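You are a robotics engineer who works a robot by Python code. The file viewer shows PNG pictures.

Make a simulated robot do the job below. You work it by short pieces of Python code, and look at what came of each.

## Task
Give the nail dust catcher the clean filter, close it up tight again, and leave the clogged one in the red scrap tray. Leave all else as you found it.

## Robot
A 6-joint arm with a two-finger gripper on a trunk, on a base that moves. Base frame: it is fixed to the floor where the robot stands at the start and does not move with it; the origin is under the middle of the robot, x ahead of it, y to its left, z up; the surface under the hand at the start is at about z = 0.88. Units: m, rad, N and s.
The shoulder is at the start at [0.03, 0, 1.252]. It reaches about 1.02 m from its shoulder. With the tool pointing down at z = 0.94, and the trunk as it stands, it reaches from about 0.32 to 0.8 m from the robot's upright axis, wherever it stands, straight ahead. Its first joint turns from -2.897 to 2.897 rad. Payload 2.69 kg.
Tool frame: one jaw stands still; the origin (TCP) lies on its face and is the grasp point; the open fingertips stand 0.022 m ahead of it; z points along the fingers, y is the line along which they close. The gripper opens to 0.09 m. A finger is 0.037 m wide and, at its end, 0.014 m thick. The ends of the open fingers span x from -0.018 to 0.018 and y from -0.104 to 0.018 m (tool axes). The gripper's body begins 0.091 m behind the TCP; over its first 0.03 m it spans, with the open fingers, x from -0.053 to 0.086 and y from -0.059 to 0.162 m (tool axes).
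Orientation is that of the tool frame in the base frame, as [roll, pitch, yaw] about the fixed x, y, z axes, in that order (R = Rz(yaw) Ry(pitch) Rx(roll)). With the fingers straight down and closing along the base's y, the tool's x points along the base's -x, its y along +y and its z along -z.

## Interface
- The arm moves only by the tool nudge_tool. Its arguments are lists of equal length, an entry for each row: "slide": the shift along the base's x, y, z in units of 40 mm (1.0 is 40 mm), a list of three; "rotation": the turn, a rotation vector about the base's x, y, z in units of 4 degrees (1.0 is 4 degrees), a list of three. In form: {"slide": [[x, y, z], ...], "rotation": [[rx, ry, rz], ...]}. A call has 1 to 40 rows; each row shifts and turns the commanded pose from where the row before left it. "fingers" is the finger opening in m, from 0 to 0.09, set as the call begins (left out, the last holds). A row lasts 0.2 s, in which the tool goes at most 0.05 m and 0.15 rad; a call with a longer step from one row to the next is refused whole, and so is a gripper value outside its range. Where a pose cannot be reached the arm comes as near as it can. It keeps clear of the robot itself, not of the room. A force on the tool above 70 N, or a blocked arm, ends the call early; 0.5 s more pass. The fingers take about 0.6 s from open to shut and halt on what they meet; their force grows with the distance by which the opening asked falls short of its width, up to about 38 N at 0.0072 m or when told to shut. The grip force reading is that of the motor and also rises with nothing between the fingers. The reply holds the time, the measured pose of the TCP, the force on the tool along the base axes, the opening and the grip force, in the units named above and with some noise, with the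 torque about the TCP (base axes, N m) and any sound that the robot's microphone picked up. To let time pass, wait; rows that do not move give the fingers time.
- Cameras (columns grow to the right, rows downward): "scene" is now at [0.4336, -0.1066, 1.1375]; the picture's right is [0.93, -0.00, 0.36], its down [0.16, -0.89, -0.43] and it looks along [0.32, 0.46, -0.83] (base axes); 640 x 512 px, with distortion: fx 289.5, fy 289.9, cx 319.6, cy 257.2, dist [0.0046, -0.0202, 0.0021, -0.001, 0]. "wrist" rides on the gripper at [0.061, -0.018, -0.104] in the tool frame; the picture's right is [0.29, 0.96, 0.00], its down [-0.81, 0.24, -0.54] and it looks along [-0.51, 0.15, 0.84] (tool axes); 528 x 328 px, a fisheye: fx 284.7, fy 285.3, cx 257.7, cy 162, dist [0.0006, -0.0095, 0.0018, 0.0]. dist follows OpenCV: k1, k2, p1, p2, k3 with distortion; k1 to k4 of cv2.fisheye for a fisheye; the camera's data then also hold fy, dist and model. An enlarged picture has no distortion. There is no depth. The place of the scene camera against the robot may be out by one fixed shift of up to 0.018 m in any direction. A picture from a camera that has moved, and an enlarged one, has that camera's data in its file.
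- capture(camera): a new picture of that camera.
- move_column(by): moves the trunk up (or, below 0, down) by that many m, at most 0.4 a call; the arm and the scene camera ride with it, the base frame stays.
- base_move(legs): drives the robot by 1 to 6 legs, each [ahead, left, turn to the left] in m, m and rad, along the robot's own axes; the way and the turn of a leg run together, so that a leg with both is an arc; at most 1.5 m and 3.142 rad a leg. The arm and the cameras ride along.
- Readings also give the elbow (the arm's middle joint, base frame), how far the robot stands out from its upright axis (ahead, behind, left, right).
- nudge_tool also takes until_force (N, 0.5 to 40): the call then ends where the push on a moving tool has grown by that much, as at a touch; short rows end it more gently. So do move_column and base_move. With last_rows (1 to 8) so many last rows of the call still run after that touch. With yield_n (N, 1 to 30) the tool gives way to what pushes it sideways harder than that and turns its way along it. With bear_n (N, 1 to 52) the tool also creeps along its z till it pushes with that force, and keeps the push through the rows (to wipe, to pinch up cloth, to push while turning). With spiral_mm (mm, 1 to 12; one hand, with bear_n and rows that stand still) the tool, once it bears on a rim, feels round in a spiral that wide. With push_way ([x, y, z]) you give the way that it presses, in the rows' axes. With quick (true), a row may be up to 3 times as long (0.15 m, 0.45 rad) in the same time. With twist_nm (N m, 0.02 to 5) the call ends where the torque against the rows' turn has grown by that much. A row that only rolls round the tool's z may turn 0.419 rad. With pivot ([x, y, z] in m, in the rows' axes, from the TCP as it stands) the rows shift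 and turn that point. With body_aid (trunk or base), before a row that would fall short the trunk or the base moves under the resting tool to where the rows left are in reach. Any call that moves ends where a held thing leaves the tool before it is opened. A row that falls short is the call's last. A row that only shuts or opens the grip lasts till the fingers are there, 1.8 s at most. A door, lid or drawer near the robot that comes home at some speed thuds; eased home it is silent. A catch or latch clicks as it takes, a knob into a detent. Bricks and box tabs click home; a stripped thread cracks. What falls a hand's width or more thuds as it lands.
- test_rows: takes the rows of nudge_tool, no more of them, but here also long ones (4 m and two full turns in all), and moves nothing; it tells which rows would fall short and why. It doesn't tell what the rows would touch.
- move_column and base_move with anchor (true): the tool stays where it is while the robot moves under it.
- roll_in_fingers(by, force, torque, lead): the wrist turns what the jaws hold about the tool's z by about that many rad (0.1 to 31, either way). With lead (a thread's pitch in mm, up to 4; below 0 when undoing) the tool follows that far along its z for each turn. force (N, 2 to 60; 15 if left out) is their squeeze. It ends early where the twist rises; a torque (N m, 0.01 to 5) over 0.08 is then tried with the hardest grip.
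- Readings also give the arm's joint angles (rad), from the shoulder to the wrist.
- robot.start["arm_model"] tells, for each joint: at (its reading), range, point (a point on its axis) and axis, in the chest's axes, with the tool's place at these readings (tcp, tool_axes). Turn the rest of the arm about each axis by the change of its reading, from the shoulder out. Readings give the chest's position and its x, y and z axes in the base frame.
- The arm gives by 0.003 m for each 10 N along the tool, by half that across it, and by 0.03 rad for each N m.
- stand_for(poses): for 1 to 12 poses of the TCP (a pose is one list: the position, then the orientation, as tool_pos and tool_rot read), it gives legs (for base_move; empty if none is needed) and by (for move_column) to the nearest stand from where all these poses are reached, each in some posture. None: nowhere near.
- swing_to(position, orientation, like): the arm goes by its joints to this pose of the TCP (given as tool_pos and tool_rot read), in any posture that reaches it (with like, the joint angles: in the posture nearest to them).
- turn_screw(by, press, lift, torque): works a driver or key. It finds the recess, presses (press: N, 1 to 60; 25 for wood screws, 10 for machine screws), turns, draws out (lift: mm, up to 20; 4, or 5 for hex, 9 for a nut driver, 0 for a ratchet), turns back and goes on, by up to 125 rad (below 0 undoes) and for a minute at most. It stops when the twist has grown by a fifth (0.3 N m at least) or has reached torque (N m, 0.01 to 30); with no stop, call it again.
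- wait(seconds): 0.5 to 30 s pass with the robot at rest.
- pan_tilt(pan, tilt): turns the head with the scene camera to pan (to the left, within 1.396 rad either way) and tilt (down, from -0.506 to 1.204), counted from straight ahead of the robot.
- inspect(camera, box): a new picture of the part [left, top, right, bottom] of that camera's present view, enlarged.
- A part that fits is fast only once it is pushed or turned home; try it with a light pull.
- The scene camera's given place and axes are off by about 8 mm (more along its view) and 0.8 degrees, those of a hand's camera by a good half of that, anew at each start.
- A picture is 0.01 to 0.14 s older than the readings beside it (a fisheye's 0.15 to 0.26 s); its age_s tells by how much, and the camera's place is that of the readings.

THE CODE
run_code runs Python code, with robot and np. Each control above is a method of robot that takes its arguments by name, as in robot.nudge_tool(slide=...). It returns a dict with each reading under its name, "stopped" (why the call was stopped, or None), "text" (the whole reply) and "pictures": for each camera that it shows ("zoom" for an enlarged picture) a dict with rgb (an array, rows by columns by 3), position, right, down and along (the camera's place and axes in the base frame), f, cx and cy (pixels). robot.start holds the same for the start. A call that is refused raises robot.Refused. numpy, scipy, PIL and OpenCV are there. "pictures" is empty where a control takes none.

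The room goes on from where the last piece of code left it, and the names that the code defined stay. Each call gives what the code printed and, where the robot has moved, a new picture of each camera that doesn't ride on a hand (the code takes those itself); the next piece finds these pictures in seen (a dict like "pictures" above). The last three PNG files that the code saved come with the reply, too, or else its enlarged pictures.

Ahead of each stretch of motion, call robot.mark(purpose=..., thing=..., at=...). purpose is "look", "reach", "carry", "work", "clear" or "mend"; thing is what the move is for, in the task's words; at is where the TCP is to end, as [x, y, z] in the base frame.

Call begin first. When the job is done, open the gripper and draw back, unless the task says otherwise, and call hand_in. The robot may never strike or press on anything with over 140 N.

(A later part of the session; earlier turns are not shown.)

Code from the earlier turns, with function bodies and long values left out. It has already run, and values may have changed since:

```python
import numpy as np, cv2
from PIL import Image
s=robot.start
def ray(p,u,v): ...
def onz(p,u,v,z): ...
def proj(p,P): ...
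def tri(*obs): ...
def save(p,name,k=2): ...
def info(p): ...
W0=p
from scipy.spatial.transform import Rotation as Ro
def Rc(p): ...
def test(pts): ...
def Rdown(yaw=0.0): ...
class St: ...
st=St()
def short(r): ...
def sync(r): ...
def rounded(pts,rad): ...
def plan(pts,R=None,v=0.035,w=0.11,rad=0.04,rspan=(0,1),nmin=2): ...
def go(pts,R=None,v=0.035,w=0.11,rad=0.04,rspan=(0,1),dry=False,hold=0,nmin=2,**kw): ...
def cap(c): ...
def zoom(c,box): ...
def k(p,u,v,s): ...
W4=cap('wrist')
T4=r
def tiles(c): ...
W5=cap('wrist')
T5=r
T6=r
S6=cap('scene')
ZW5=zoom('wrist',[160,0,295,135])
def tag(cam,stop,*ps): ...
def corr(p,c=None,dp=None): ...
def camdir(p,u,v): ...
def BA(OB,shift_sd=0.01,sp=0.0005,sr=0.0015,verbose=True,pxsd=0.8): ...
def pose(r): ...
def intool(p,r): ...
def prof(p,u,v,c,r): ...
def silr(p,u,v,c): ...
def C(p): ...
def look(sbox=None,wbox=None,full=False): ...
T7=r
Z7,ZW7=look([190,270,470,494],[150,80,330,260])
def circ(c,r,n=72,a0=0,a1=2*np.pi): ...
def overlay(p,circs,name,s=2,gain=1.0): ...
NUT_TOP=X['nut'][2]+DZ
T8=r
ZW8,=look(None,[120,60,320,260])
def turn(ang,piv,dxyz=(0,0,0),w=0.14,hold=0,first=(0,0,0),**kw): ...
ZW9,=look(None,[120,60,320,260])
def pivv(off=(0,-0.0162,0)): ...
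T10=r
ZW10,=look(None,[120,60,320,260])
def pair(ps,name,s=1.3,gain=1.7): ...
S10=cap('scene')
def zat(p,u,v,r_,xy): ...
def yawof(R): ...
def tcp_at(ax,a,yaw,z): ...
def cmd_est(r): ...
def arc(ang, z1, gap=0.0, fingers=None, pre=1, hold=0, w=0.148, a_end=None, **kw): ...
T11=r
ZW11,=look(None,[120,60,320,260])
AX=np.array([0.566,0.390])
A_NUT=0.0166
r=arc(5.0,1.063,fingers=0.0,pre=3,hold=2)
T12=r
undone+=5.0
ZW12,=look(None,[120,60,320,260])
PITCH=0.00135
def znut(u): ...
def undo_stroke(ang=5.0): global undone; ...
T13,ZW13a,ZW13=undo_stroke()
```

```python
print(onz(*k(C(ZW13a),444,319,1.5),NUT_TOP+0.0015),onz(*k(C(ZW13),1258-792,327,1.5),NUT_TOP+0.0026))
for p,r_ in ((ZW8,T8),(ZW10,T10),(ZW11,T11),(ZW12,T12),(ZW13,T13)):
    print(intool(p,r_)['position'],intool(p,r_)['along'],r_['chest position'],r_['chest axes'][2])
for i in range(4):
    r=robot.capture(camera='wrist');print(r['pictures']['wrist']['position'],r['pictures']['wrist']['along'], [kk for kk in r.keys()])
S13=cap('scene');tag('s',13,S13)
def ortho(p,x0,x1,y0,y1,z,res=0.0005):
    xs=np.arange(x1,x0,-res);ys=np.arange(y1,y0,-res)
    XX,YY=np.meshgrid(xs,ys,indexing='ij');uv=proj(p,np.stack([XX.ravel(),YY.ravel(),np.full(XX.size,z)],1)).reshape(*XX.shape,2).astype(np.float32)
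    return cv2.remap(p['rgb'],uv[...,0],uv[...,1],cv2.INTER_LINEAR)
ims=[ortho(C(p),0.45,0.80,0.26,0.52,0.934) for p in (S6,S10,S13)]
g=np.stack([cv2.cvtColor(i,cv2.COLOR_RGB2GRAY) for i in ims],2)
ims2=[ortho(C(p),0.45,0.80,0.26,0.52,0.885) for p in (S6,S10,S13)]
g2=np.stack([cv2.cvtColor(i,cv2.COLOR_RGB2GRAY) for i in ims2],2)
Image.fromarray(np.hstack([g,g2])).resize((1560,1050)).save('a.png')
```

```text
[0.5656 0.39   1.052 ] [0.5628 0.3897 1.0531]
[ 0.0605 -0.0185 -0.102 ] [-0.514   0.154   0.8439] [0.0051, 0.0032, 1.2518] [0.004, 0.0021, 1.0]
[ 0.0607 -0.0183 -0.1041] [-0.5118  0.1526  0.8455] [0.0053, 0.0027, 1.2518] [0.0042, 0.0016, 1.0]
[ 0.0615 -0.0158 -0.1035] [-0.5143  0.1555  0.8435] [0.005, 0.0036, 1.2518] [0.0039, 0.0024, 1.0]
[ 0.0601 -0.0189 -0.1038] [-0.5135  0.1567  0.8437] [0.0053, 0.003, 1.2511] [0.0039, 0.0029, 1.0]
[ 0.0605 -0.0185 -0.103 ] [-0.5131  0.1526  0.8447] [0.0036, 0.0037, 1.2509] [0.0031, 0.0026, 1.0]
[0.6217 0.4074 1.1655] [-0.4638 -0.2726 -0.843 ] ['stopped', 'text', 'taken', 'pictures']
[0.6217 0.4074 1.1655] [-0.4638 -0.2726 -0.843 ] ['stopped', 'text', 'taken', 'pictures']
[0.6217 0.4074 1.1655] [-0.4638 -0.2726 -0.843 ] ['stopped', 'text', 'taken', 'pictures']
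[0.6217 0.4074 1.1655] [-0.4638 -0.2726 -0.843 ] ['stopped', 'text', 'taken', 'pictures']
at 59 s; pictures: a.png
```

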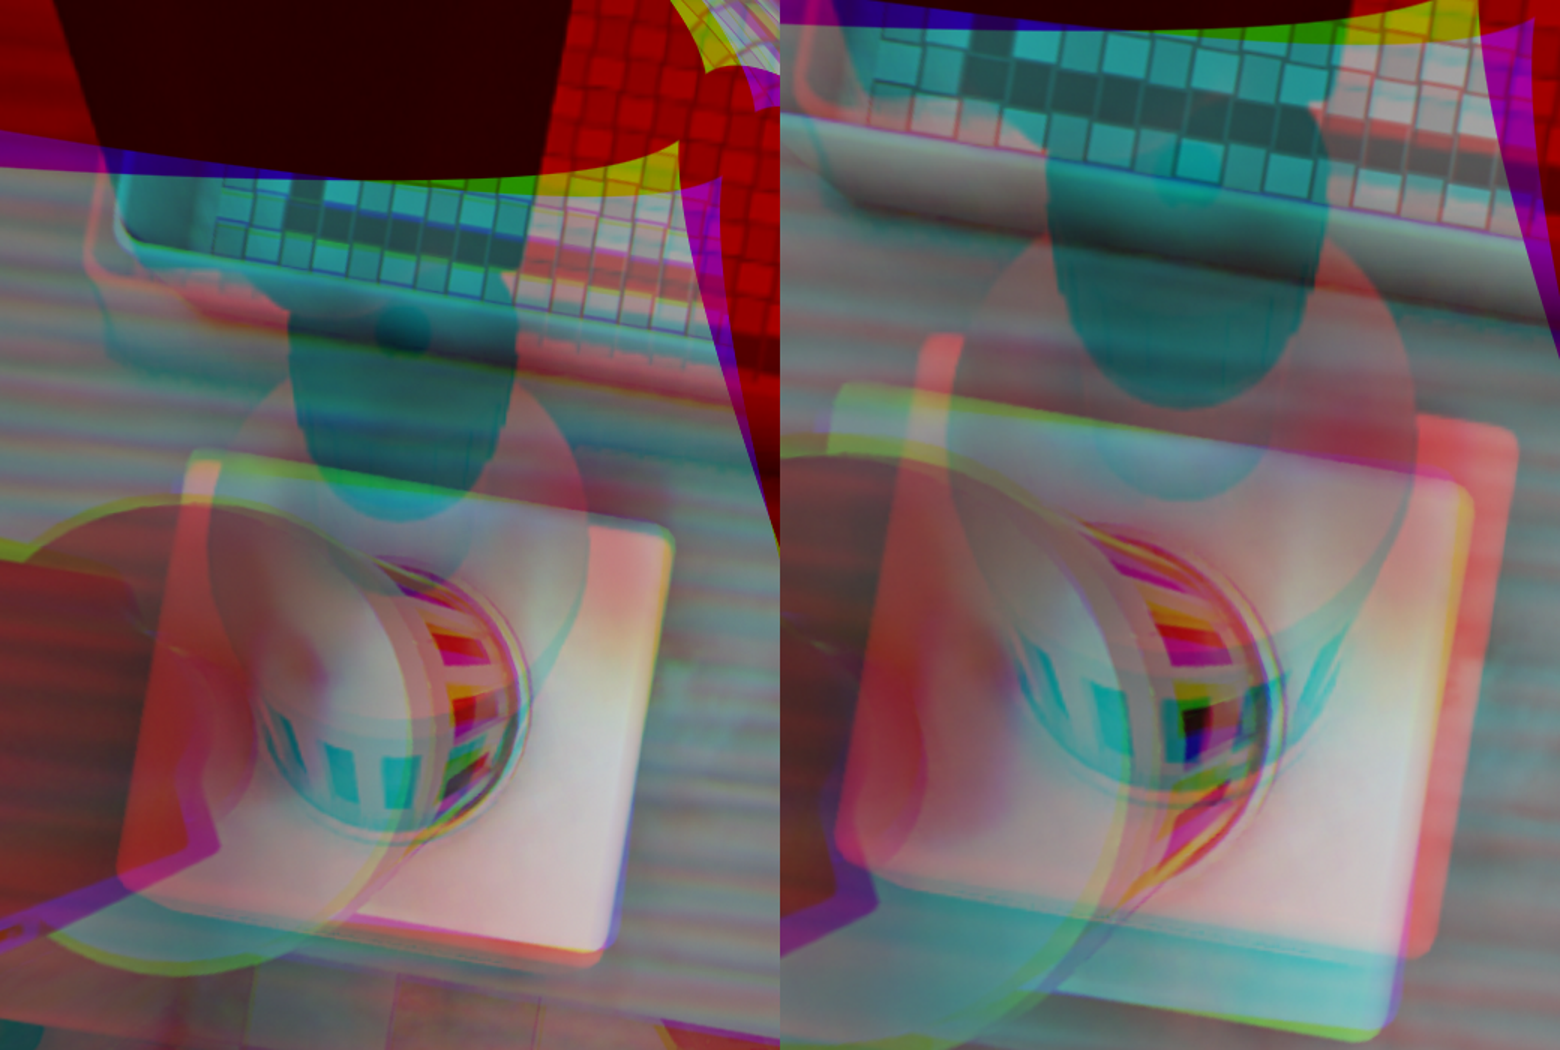

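```python
print(W5['position'],ZW5['position'],W5['along'],ZW5['along'])
L=[(W0,s),(W4,T4),(W5,T5),(ZW5,T6),(ZW7,T7),(ZW8,T8),(ZW10,T10),(ZW11,T11),(ZW12,T12),(ZW13,T13)]
pp=np.array([intool(p,r_)['position'] for p,r_ in L]);print(pp,pp.mean(0),pp.std(0))
RR=Ro.from_matrix([Rc(intool(p,r_)) for p,r_ in L]);RW=RR.mean();PW=pp.mean(0);print((RR*RW.inv()).as_rotvec())
def toolpose(p):
    R=Ro.from_matrix(Rc(p))*RW.inv();return np.array(p['position'])-R.apply(PW),R
for n,p in dict(ZW7=ZW7,ZW8=ZW8,ZW9=ZW9,ZW10=ZW10,ZW11=ZW11,ZW12=ZW12,ZW13a=ZW13a,ZW13=ZW13).items():
    o,R=toolpose(p);print(n,o,R.apply([0,0,1]),yawof(R),o+R.apply([0,-0.0166,0.016]))
```

```text
[0.5561 0.3348 1.2172] [0.5564 0.3345 1.2172] [-0.161   0.5193 -0.8393] [-0.1603  0.5201 -0.8389]
[[ 0.0627 -0.0178 -0.1031]
 [ 0.0603 -0.0171 -0.1039]
 [ 0.0613 -0.0177 -0.1037]
 [ 0.0612 -0.0178 -0.1038]
 [ 0.06   -0.0168 -0.1029]
 [ 0.0605 -0.0185 -0.102 ]
 [ 0.0607 -0.0183 -0.1041]
 [ 0.0615 -0.0158 -0.1035]
 [ 0.0601 -0.0189 -0.1038]
 [ 0.0605 -0.0185 -0.103 ]] [ 0.0609 -0.0177 -0.1034] [0.0008 0.0009 0.0006]
[[-0.0009  0.0008 -0.0013]
 [ 0.0008  0.0012 -0.0007]
 [ 0.0004 -0.0013 -0.0009]
 [ 0.0004 -0.0001 -0.0017]
 [-0.0008  0.0015  0.0015]
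 [-0.0006 -0.0009  0.0023]
 [ 0.0006  0.0018  0.0028]
 [-0.0007 -0.0017 -0.0006]
 [-0.0005 -0.0012 -0.003 ]
 [ 0.0014  0.      0.0015]]
ZW7 [0.5454 0.3903 1.0591] [-0.0002 -0.0045 -1.    ] 1.5721017534155908 [0.562  0.3902 1.0431]
ZW8 [0.5495 0.3904 1.0595] [-0.0022  0.0029 -1.    ] 1.5743305391440505 [0.5661 0.3905 1.0435]
ZW9 [0.5498 0.3893 1.0613] [-0.0023  0.0029 -1.    ] 1.621376271675428 [0.5663 0.3902 1.0453]
ZW10 [0.5708 0.3753 1.0611] [-0.0007 -0.0076 -1.    ] -2.8083980422905004 [0.5653 0.3908 1.045 ]
ZW11 [0.5843 0.3896 1.0611] [-0.0006  0.0053 -1.    ] -1.6259813296679 [0.5677 0.3906 1.0451]
ZW12 [0.5707 0.3764 1.0629] [-0.0019 -0.0016 -1.    ] -2.8955557797197464 [0.5666 0.3925 1.0469]
ZW13a [0.5828 0.3889 1.0611] [-0.0071 -0.0021 -1.    ] -1.625261099364169 [0.5661 0.3898 1.0453]
ZW13 [0.5665 0.3757 1.0623] [-0.0048  0.0029 -1.    ] -2.8951352919203543 [0.5624 0.3918 1.0464]
at 59 s; pictures: none, as the robot has not moved
```

```python
AX0=np.array([0.5657,0.3901])
Z13,=look([140,170,440,410]);
cs=[circ([*AX0,1.0145],0.016),circ([*AX0,1.012],0.04),circ([*AX0,NUT_TOP+0.0026],0.0168),circ([*AX0,0.942],0.046)]
overlay(C(Z13),cs,'a.png',2,1.4);overlay(C(ZW13),cs,'b.png',2,1.6);overlay(C(Z7),cs,'c.png',1.5,1.4)
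print(Z13['position'],S13['position'])
```

```text
[0.5849 0.3057 1.1056] [0.5849 0.3057 1.1056]
at 59 s; pictures: a.png, b.png, c.png
```

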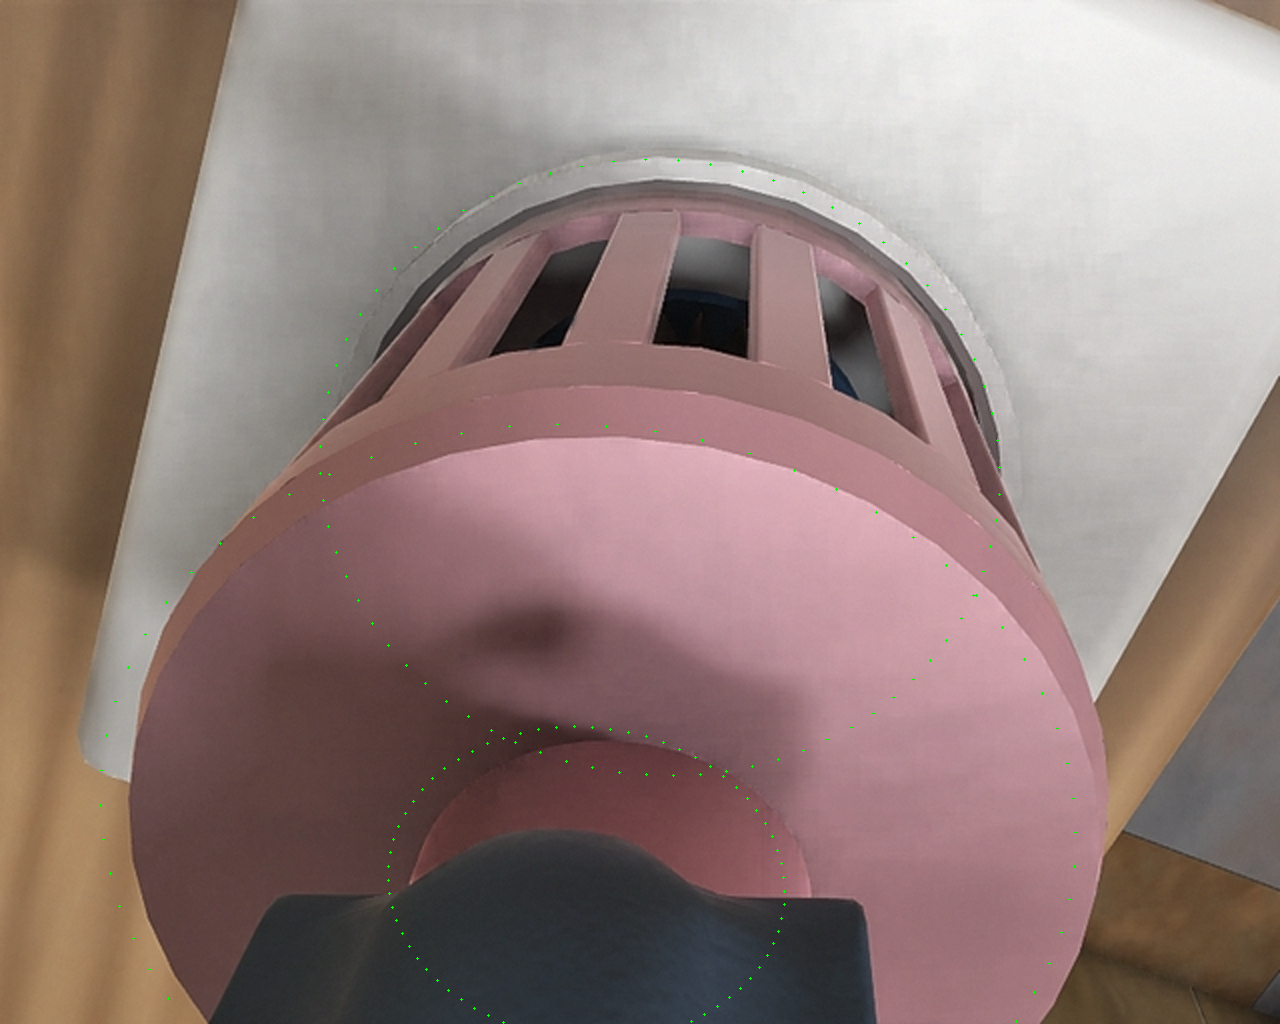

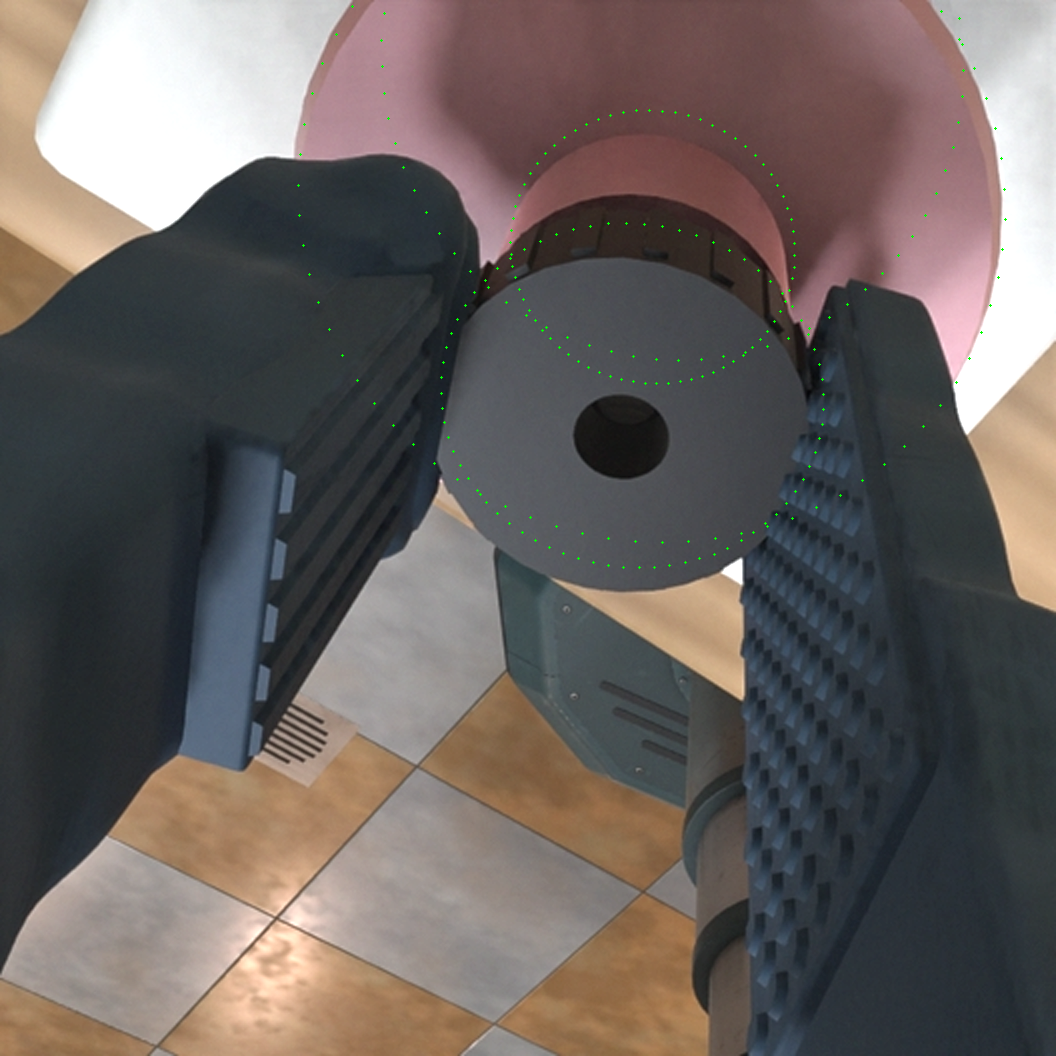

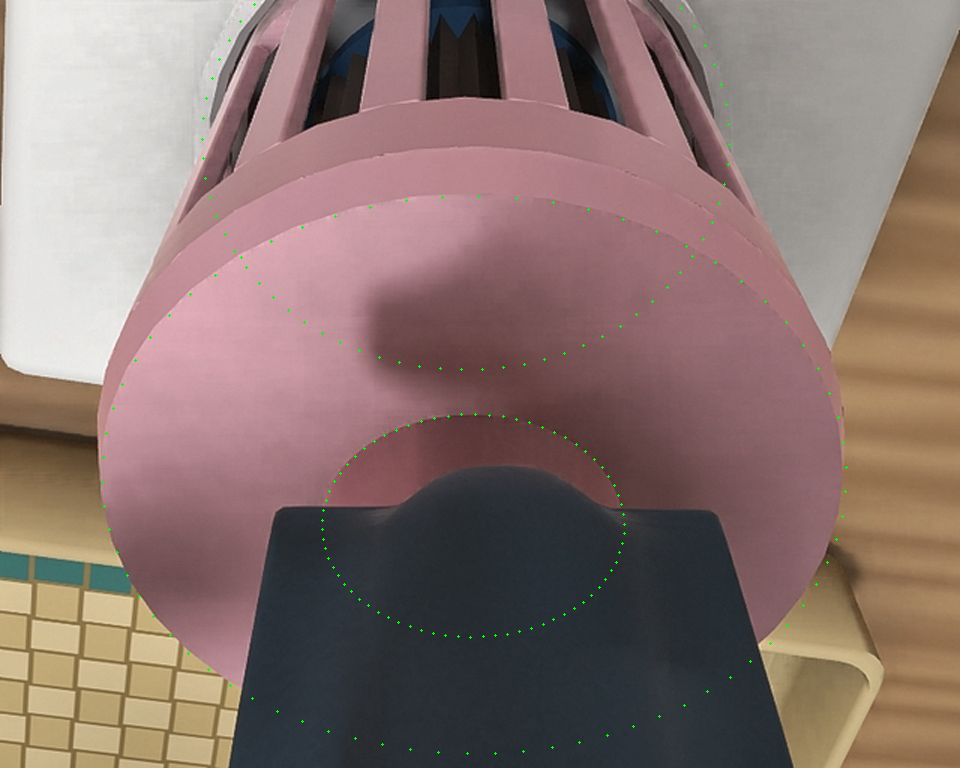

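```python
CMD=St();CMD.p=np.array([0.5705,0.3728,1.064]);CMD.yaw=-2.893+2*np.pi
AXC=np.array([0.5663,0.3895])
def send(P,Y,pre=0,hold=0,**kw):
    P=np.vstack([CMD.p,P]);Y=np.r_[CMD.yaw,Y];Z=[[0,0,0]]
    sl=(np.diff(P,axis=0)/0.04).tolist();ro=[[0,0,float(d/np.radians(4))] for d in np.diff(Y)]
    r=robot.nudge_tool(slide=Z*pre+sl+Z*hold,rotation=Z*pre+ro+Z*hold,**kw)
    CMD.p=P[-1].copy();CMD.yaw=Y[-1];sync(r);short(r);print('    cmd',CMD.p,round(CMD.yaw,3));return r
def arc(ang,z1,gap=0.0,pre=1,hold=0,w=0.148,a_end=None,**kw):
    n=1;a_end=A_NUT if a_end is None else a_end
    while True:
        kk=np.arange(n);wt=np.minimum(1,np.minimum(kk+1,n-kk)/2.0);wt=wt/wt.sum()
        if abs(ang)*wt.max()<=w: break
        n+=1
    u=np.cumsum(wt);g=gap*np.minimum(1,np.minimum((kk+1)/2.0,(n-1-kk)/3.0))
    Y=CMD.yaw+ang*u
    P=[tcp_at(AXC,a_end+g[i],Y[i],CMD.p[2]+(z1-CMD.p[2])*u[i]) for i in range(n)]
    return send(P,Y,pre,hold,**kw)
def znut(u): return 1.0608+u/(2*np.pi)*PITCH
def undo_stroke(ang=5.0):
    global undone
    r=arc(-ang,znut(undone),gap=0.003,fingers=0.044,pre=2,a_end=0.0182,hold=0)
    a,=look(None,[120,60,320,260])
    r=arc(ang,CMD.p[2]+ang/(2*np.pi)*PITCH+0.0009,fingers=0.027,pre=3,hold=2);undone+=ang
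    b,=look(None,[120,60,320,260])
    ims=[overlay(C(p),[circ([*AX0,NUT_TOP+u/(2*np.pi)*PITCH],0.0168)],None,1.5,1.7) for p,u in ((a,undone-ang),(b,undone))]
    Image.fromarray(np.hstack(ims)).save('zw.png')
    return r,a,b
T14,ZW14a,ZW14=undo_stroke();print(undone)
```

```text
t 68.5 pos [0.5838, 0.3892, 1.0642] rot [-3.134, -0.001, 1.524] F [0.2, 0.6, 0.1] T [0.04, 0.03, 0.0] w 0.0442 g 0.0 stop None
    joint angles: [-0.613, 0.881, 0.0, 1.272, 0.007, 0.99, 2.225]
    joints allow a turn about the tool's z of: [0.698, -5.236]
    cmd [0.5845 0.3888 1.0634] -1.61
t 76.5 pos [0.5521, 0.378, 1.0713] rot [-3.138, 0.006, -0.838] F [-0.9, -1.6, 3.0] T [0.03, -0.03, 0.01] w 0.0267 g 0.0 stop stopped in row 32: the held thing left the tool; the commanded pose is now the measured one
    joint angles: [-0.625, 0.796, 0.0, 1.424, 0.007, 0.915, -1.682]
    joints allow a turn about the tool's z of: [4.538, -1.222]
    stopped in row 32: the held thing left the tool; the commanded pose is now the measured one
    cmd [0.5704 0.3734 1.0653] 3.39
16.91
at 76 s; pictures: scene, zw.png
```

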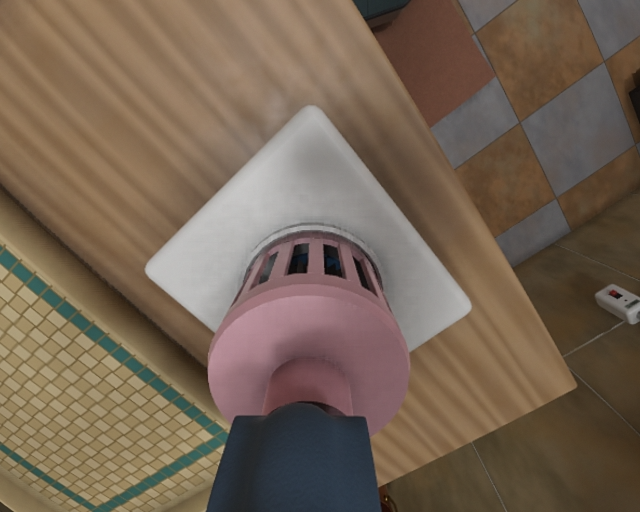

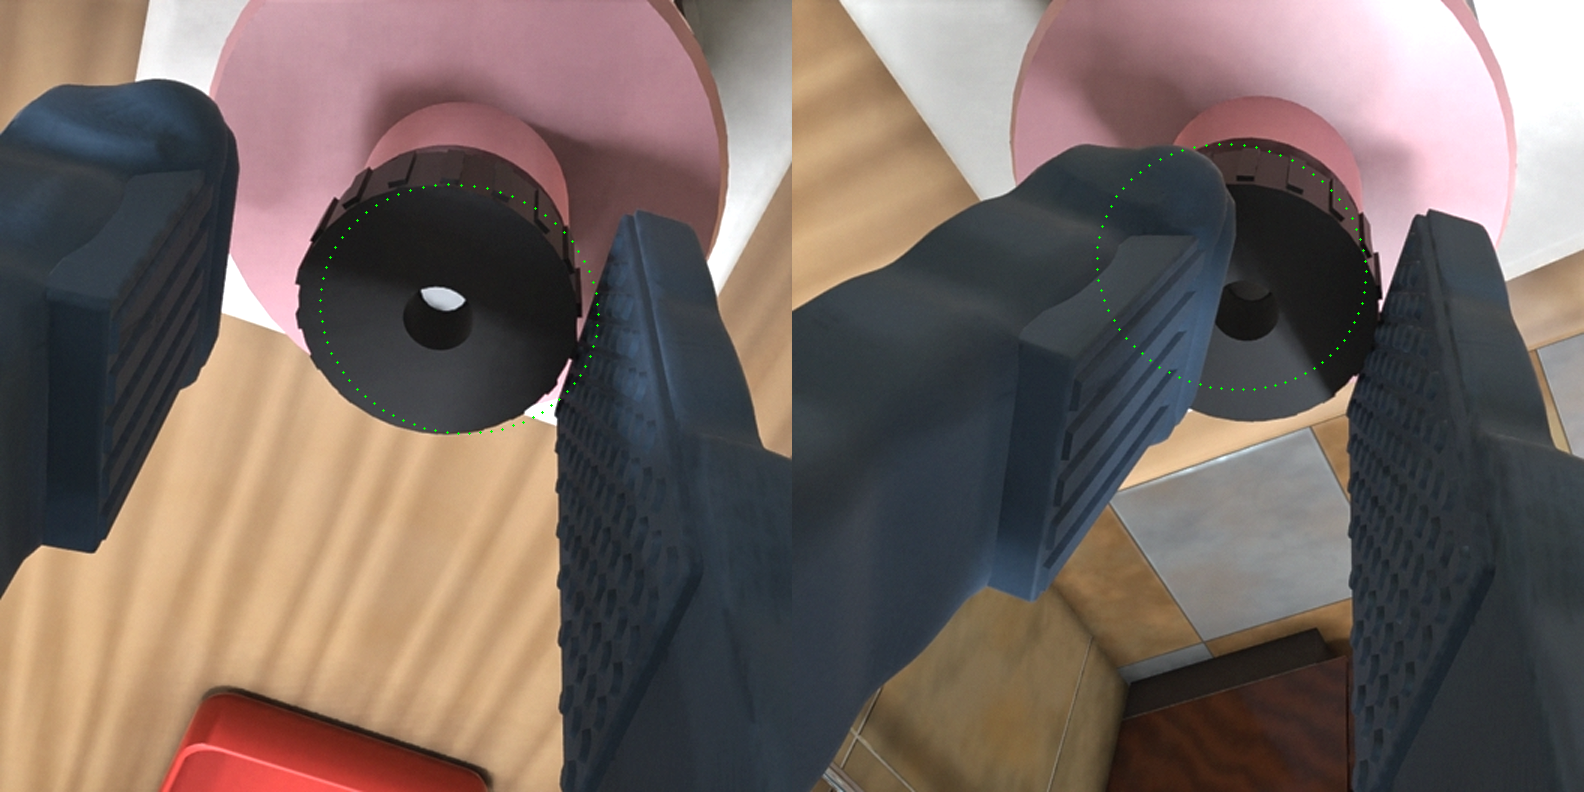

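```python
undone=11.91+3.6
zt=NUT_TOP+undone/(2*np.pi)*PITCH;print(zt)
print(onz(*k(C(ZW14a),438,317,1.5),NUT_TOP+0.0026),onz(*k(C(ZW14),1245-792,310,1.5),zt))
o,R=toolpose(ZW14);print(o,yawof(R),R.apply([0,0,1]),T14['robot x, y, heading'])
Z14,=look([160,200,460,440]);S14=cap('scene');tag('s',14,S14)
ax=onz(*k(C(ZW14),1245-792,310,1.5),zt)[:2]
cs=[circ([*ax,1.0145],0.016),circ([*ax,1.012],0.04),circ([*ax,zt],0.0168),circ([*ax,zt-0.0145],0.0168),circ([*ax,0.942],0.046)]
overlay(C(Z14),cs,'z.png',1.5,1.4);overlay(C(ZW14),cs,'b.png',1.5,1.6)
ims=[ortho(C(p),0.45,0.80,0.26,0.52,0.934) for p in (S6,S10,S14)]
g=np.stack([cv2.cvtColor(i,cv2.COLOR_RGB2GRAY) for i in ims],2)
ims2=[ortho(C(p),0.45,0.80,0.26,0.52,0.885) for p in (S6,S10,S14)]
g2=np.stack([cv2.cvtColor(i,cv2.COLOR_RGB2GRAY) for i in ims2],2)
Image.fromarray(np.hstack([g,g2])).save('a.png')
```

```text
1.0538499751929475
[0.5631 0.3896 1.0531] [0.5607 0.3916 1.0538]
[0.5511 0.3783 1.0726] 2.3031909215756294 [-0.0017  0.0066 -1.    ] [0.005, -0.0024, -0.002]
at 76 s; pictures: z.png, b.png, a.png
```

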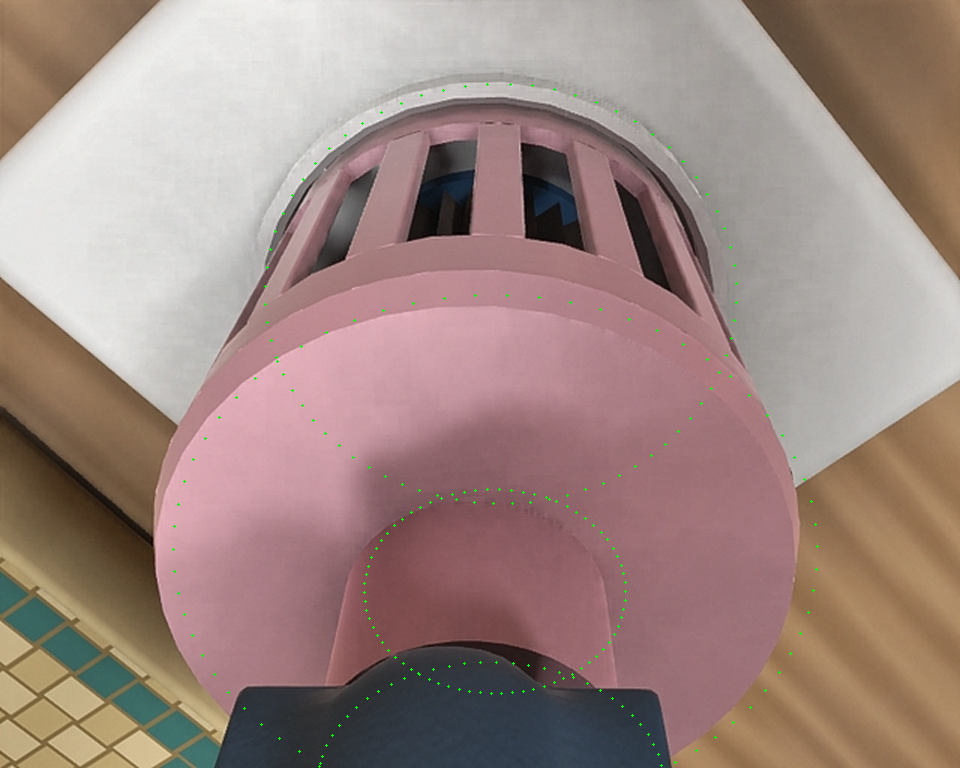

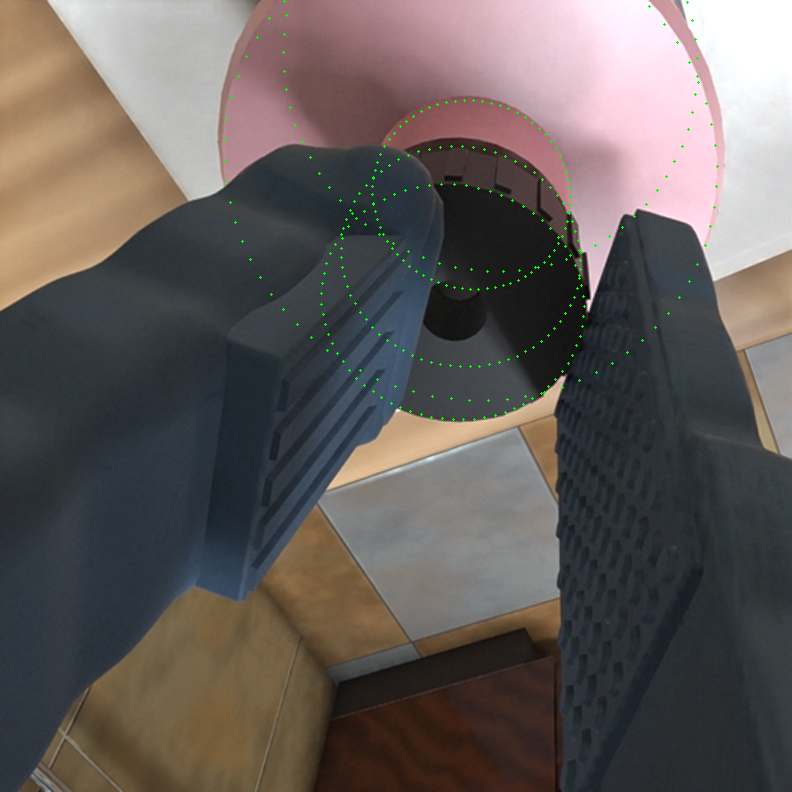

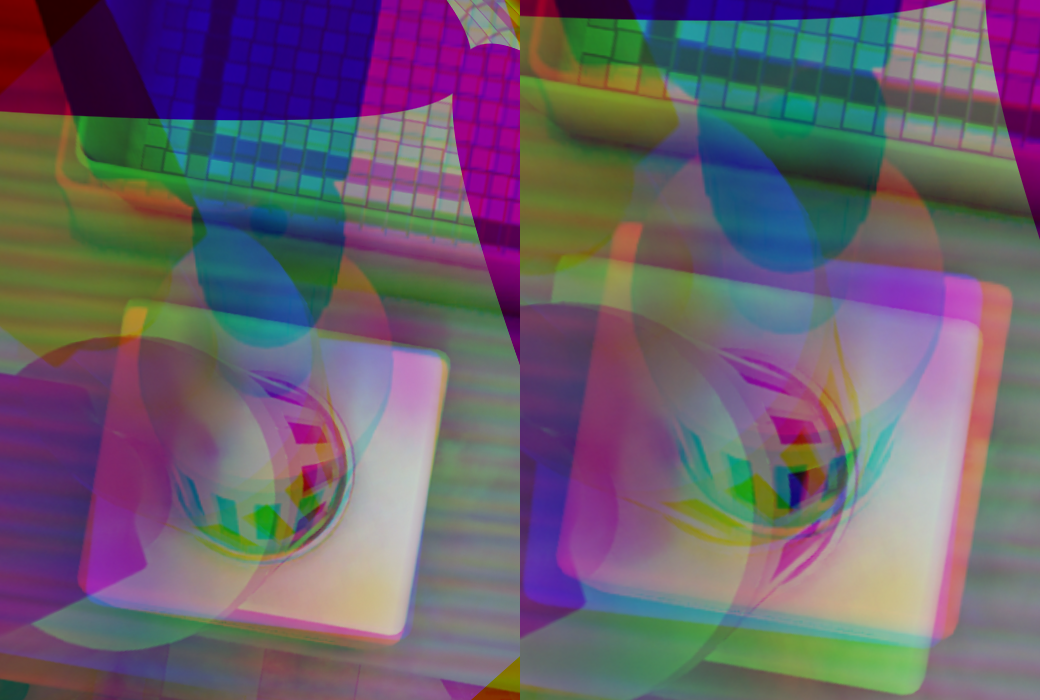

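```python
CMD.p=np.array([0.5516,0.3781,1.072]);CMD.yaw=2.303;AXC=np.array([0.5623,0.3905]);AX0=AXC.copy()
def ztop(u): return NUT_TOP+u/(2*np.pi)*PITCH
def znut(u): return ztop(u)+0.0045
robot.mark(purpose='mend',thing='nut of the nail dust catcher',at=tcp_at(AXC,0.0185,-1.61,znut(undone)).tolist())
r=arc(-1.61-CMD.yaw,znut(undone),gap=0.003,fingers=0.046,pre=3,a_end=0.0188,hold=2);T15=r
Z15,ZW15=look([170,140,470,380],[120,60,320,260])
def WT(p):
    q=C(p);o,R=toolpose(p);Ri=R.inv();q=dict(q)
    q.update(position=Ri.apply(q['position']-o),right=Ri.apply(q['right']),down=Ri.apply(q['down']),along=Ri.apply(q['along']));return q
zt=ztop(undone)
cs=[circ([*AX0,1.0145],0.016),circ([*AX0,1.012],0.04),circ([*AX0,zt],0.0168),circ([*AX0,0.942],0.046)]
overlay(C(Z15),cs,'z.png',1.5,1.4);overlay(C(ZW15),cs,'zw.png',1.5,1.6);print(toolpose(ZW15)[0])
```

```text
t 83.4 pos [0.581, 0.391, 1.0573] rot [-3.133, 0.005, 1.533] F [0.7, -0.6, 0.0] T [-0.05, -0.03, -0.04] w 0.0459 g 0.1 stop None
    mean force: [0.14, -0.23, -0.23]
    joint angles: [-0.616, 0.892, 0.0, 1.276, 0.002, 0.977, 2.224]
    joints allow a turn about the tool's z of: [0.698, -5.236]
    cmd [0.5811 0.3898 1.0583] -1.61
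[0.5799 0.391  1.0556]
at 83 s; pictures: scene, z.png, zw.png
```

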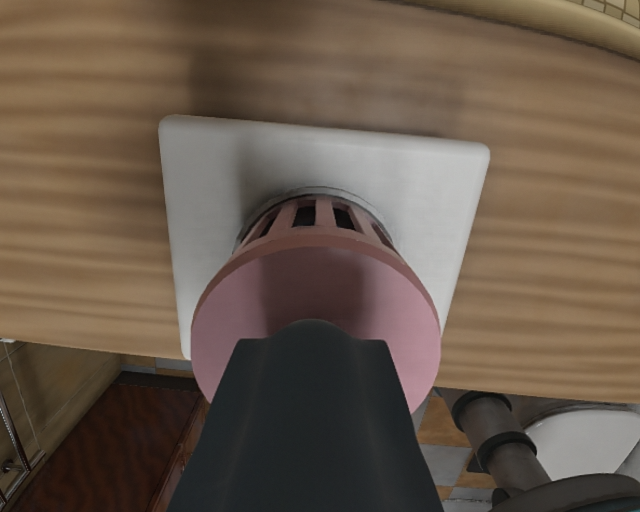

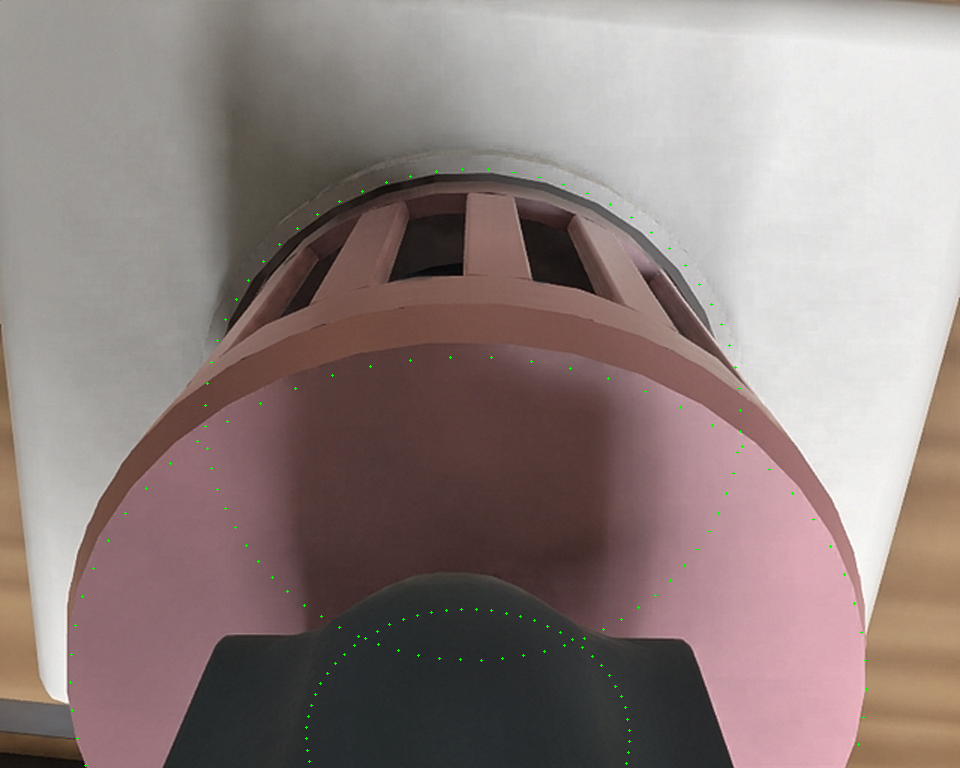

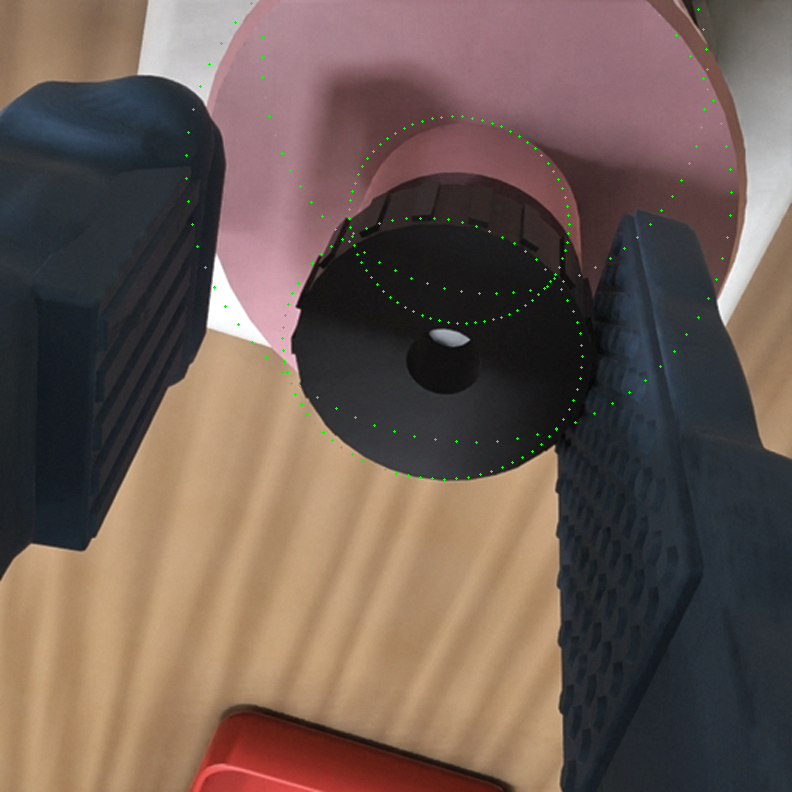

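```python
AXC=np.array([0.563,0.390]);AX0=np.array([0.5627,0.3904]);A_NUT=0.017
robot.mark(purpose='work',thing='nut of the nail dust catcher',at=tcp_at(AXC,A_NUT,3.39,1.06).tolist())
r=arc(5.0,CMD.p[2]+5/(2*np.pi)*PITCH+0.0005,fingers=0.029,pre=3,hold=2);T16=r
if not r['stopped']: undone+=5
ZW16,=look(None,[120,60,320,260])
def show2(a,b,ua,ub):
    ims=[overlay(C(p),[circ([*AX0,ztop(u)],0.0168)],None,1.5,1.7) for p,u in ((a,ua),(b,ub))]
    Image.fromarray(np.hstack(ims)).save('zw.png')
show2(ZW15,ZW16,undone-5,undone)
```

```text
t 92.0 pos [0.5699, 0.375, 1.0566] rot [-3.137, 0.001, 0.254] F [3.9, 1.6, -0.4] T [0.01, 0.06, -0.08] w 0.0327 g 18.3 stop None
    mean force: [4.37, 1.15, 0.42]
    joint angles: [-0.606, 0.84, 0.0, 1.381, 0.005, 0.916, -2.793]
    joints allow a turn about the tool's z of: [5.76, -0.175]
    cmd [0.5672 0.3735 1.0599] 3.39
at 92 s; pictures: scene, zw.png
```

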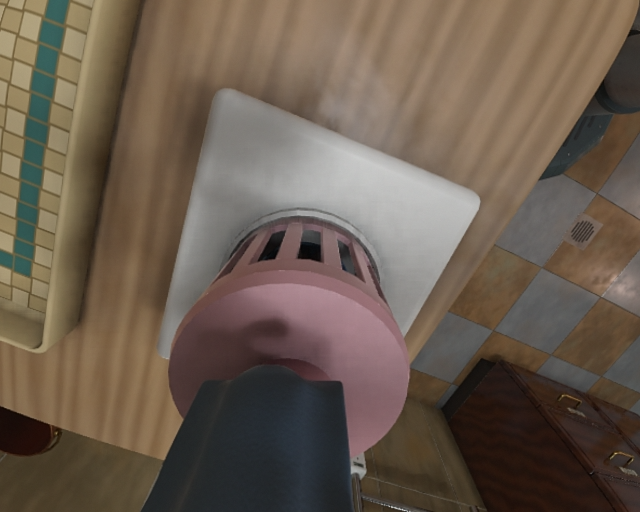

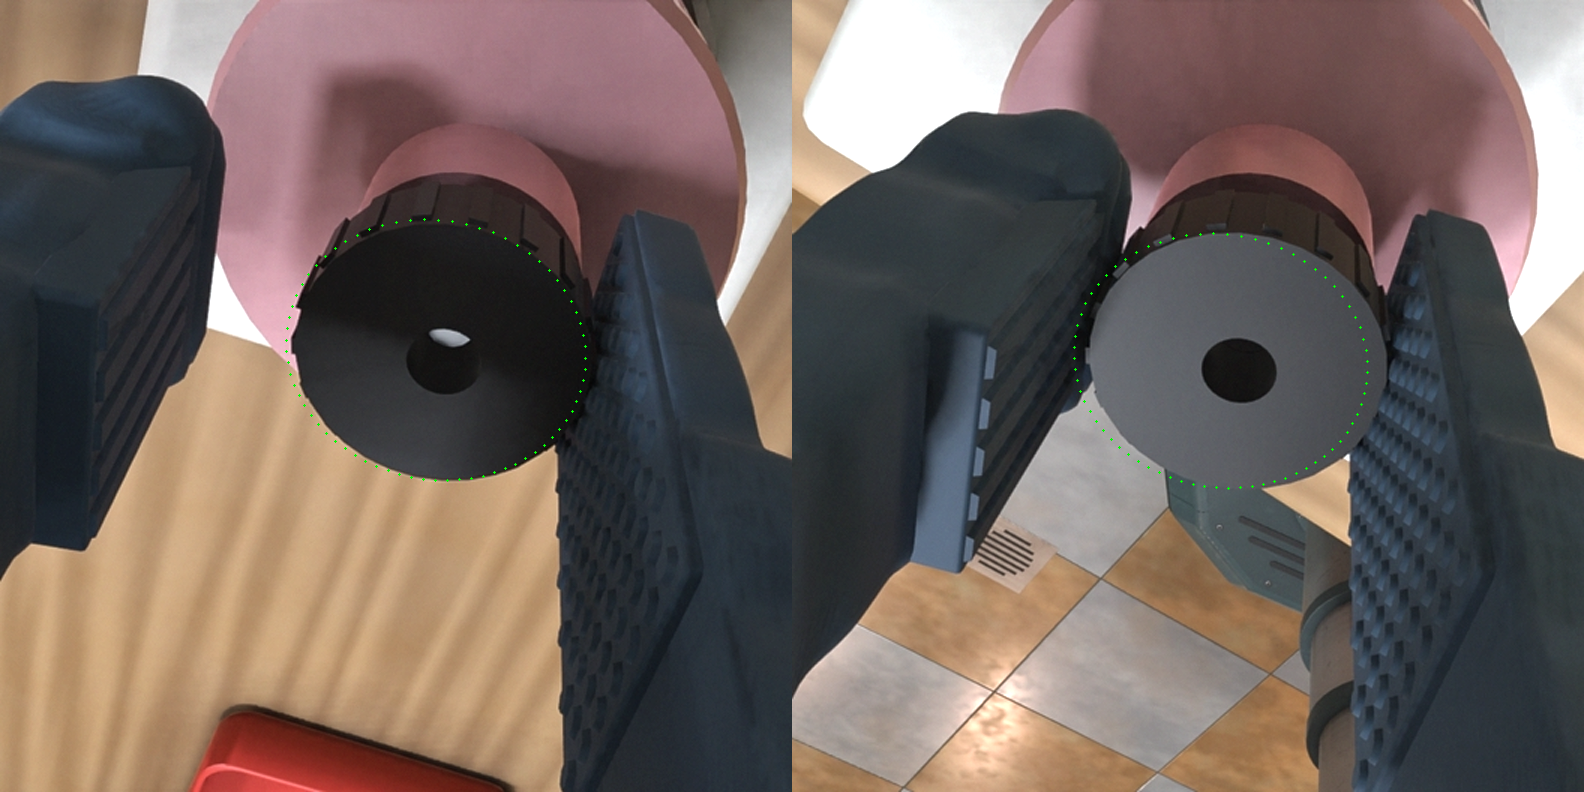

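```python
r=send([CMD.p+[0.0005,0,0.001],CMD.p+[0.0008,0,0.002]],[CMD.yaw]*2,hold=3);T17=r
ZW17,=look(None,[120,60,320,260]);show2(ZW16,ZW17,undone,undone)
print(toolpose(ZW16)[0],toolpose(ZW17)[0])
```

```text
t 93.1 pos [0.5699, 0.3751, 1.0566] rot [-3.137, 0.0, 0.256] F [4.3, 1.6, -3.6] T [0.01, -0.03, -0.1] w 0.0327 g 18.1 stop None
    mean force: [4.28, 2.74, -4.17]
    joint angles: [-0.606, 0.838, 0.0, 1.382, 0.005, 0.915, -2.794]
    joints allow a turn about the tool's z of: [5.76, -0.175]
    cmd [0.568  0.3735 1.0619] 3.39
[0.5706 0.3743 1.058 ] [0.5707 0.3743 1.0581]
at 93 s; pictures: scene, zw.png
```

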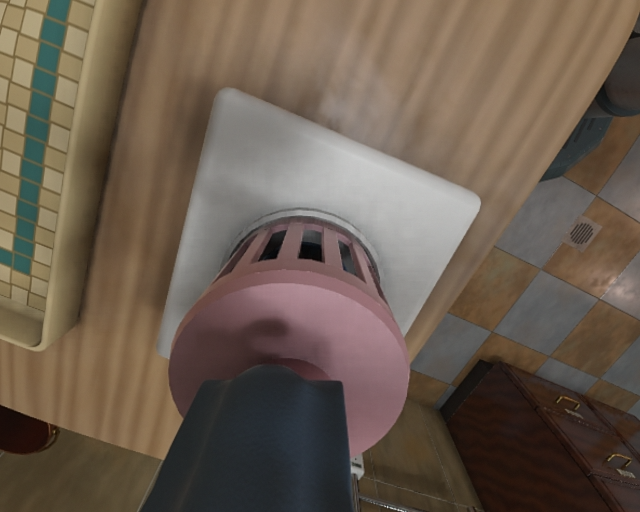

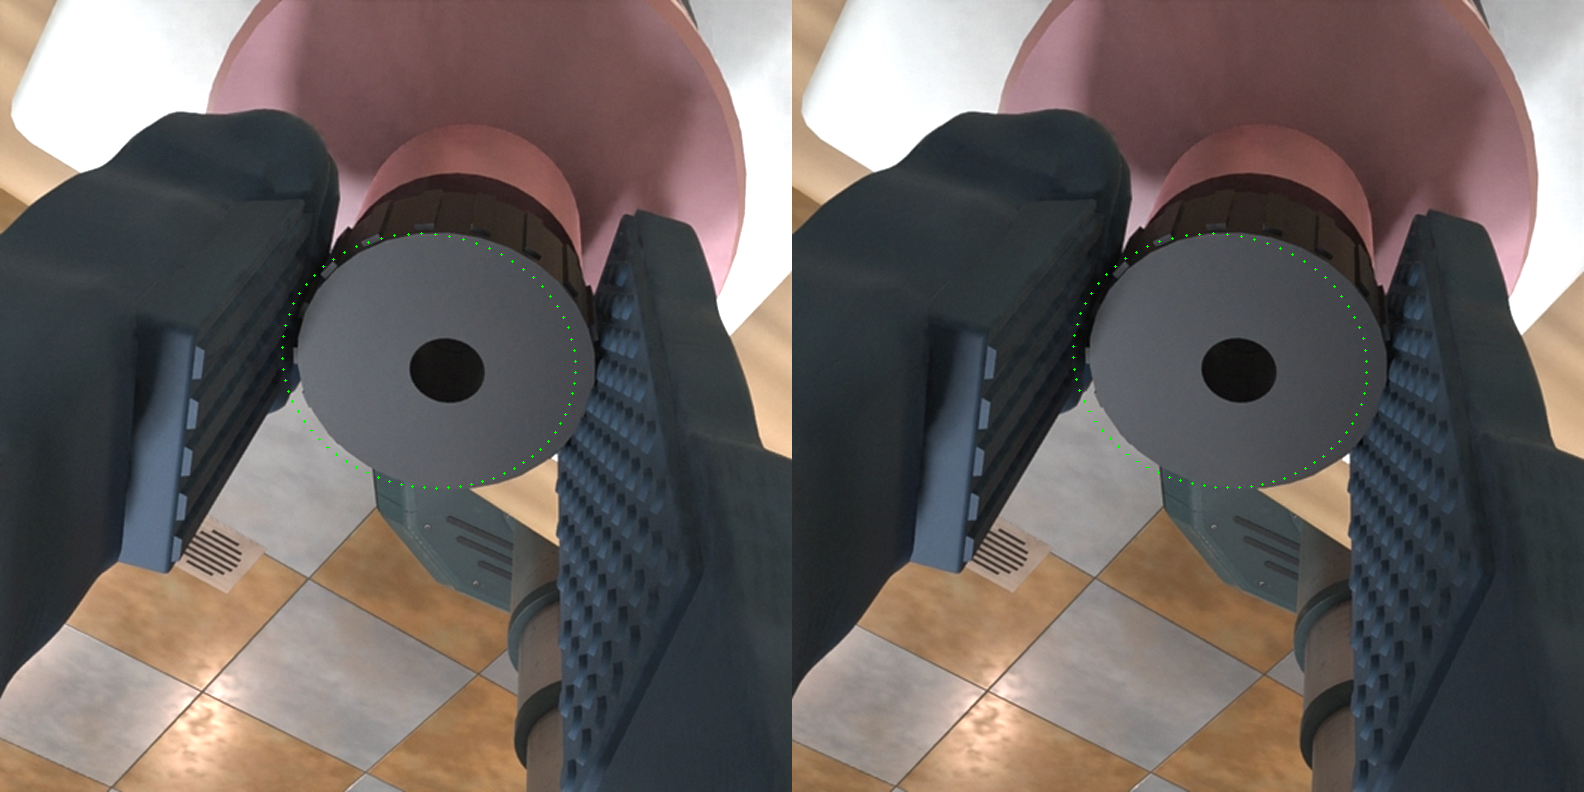

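```python
AXC=np.array([0.5637,0.3902]);AX0=np.array([0.5635,0.3898])
def znut(u): return ztop(u)+0.005
def undo_stroke(ang=5.0):
    global undone
    r=arc(-ang,znut(undone),gap=0.003,fingers=0.046,pre=2,a_end=0.0188,hold=0)
    a,=look(None,[120,60,320,260])
    if r['stopped']: return r,a,a
    r=arc(ang,CMD.p[2]+ang/(2*np.pi)*PITCH+0.0018,fingers=0.029,pre=3,hold=2);undone+=ang
    b,=look(None,[120,60,320,260]);show2(a,b,undone-ang,undone)
    return r,a,b
T18,ZW18a,ZW18=undo_stroke();print(undone)
```

```text
t 102.2 pos [0.5843, 0.391, 1.0544] rot [-3.139, 0.0, 1.538] F [0.8, 0.2, -0.1] T [-0.04, 0.02, 0.02] w 0.0461 g 0.0 stop None
    joint angles: [-0.614, 0.897, 0.0, 1.271, 0.002, 0.974, 2.22]
    joints allow a turn about the tool's z of: [0.698, -5.236]
    cmd [0.5825 0.3895 1.0599] -1.61
t 110.5 pos [0.5692, 0.3737, 1.0586] rot [-3.14, 0.002, 0.255] F [-0.4, 0.6, -0.6] T [0.01, 0.01, -0.04] w 0.0306 g 8.9 stop None
    mean force: [-0.05, 0.57, -0.27]
    joint angles: [-0.607, 0.84, 0.0, 1.377, 0.002, 0.922, -2.793]
    joints allow a turn about the tool's z of: [5.76, -0.175]
    cmd [0.5679 0.3737 1.0628] 3.39
25.509999999999998
at 111 s; pictures: scene, zw.png
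```

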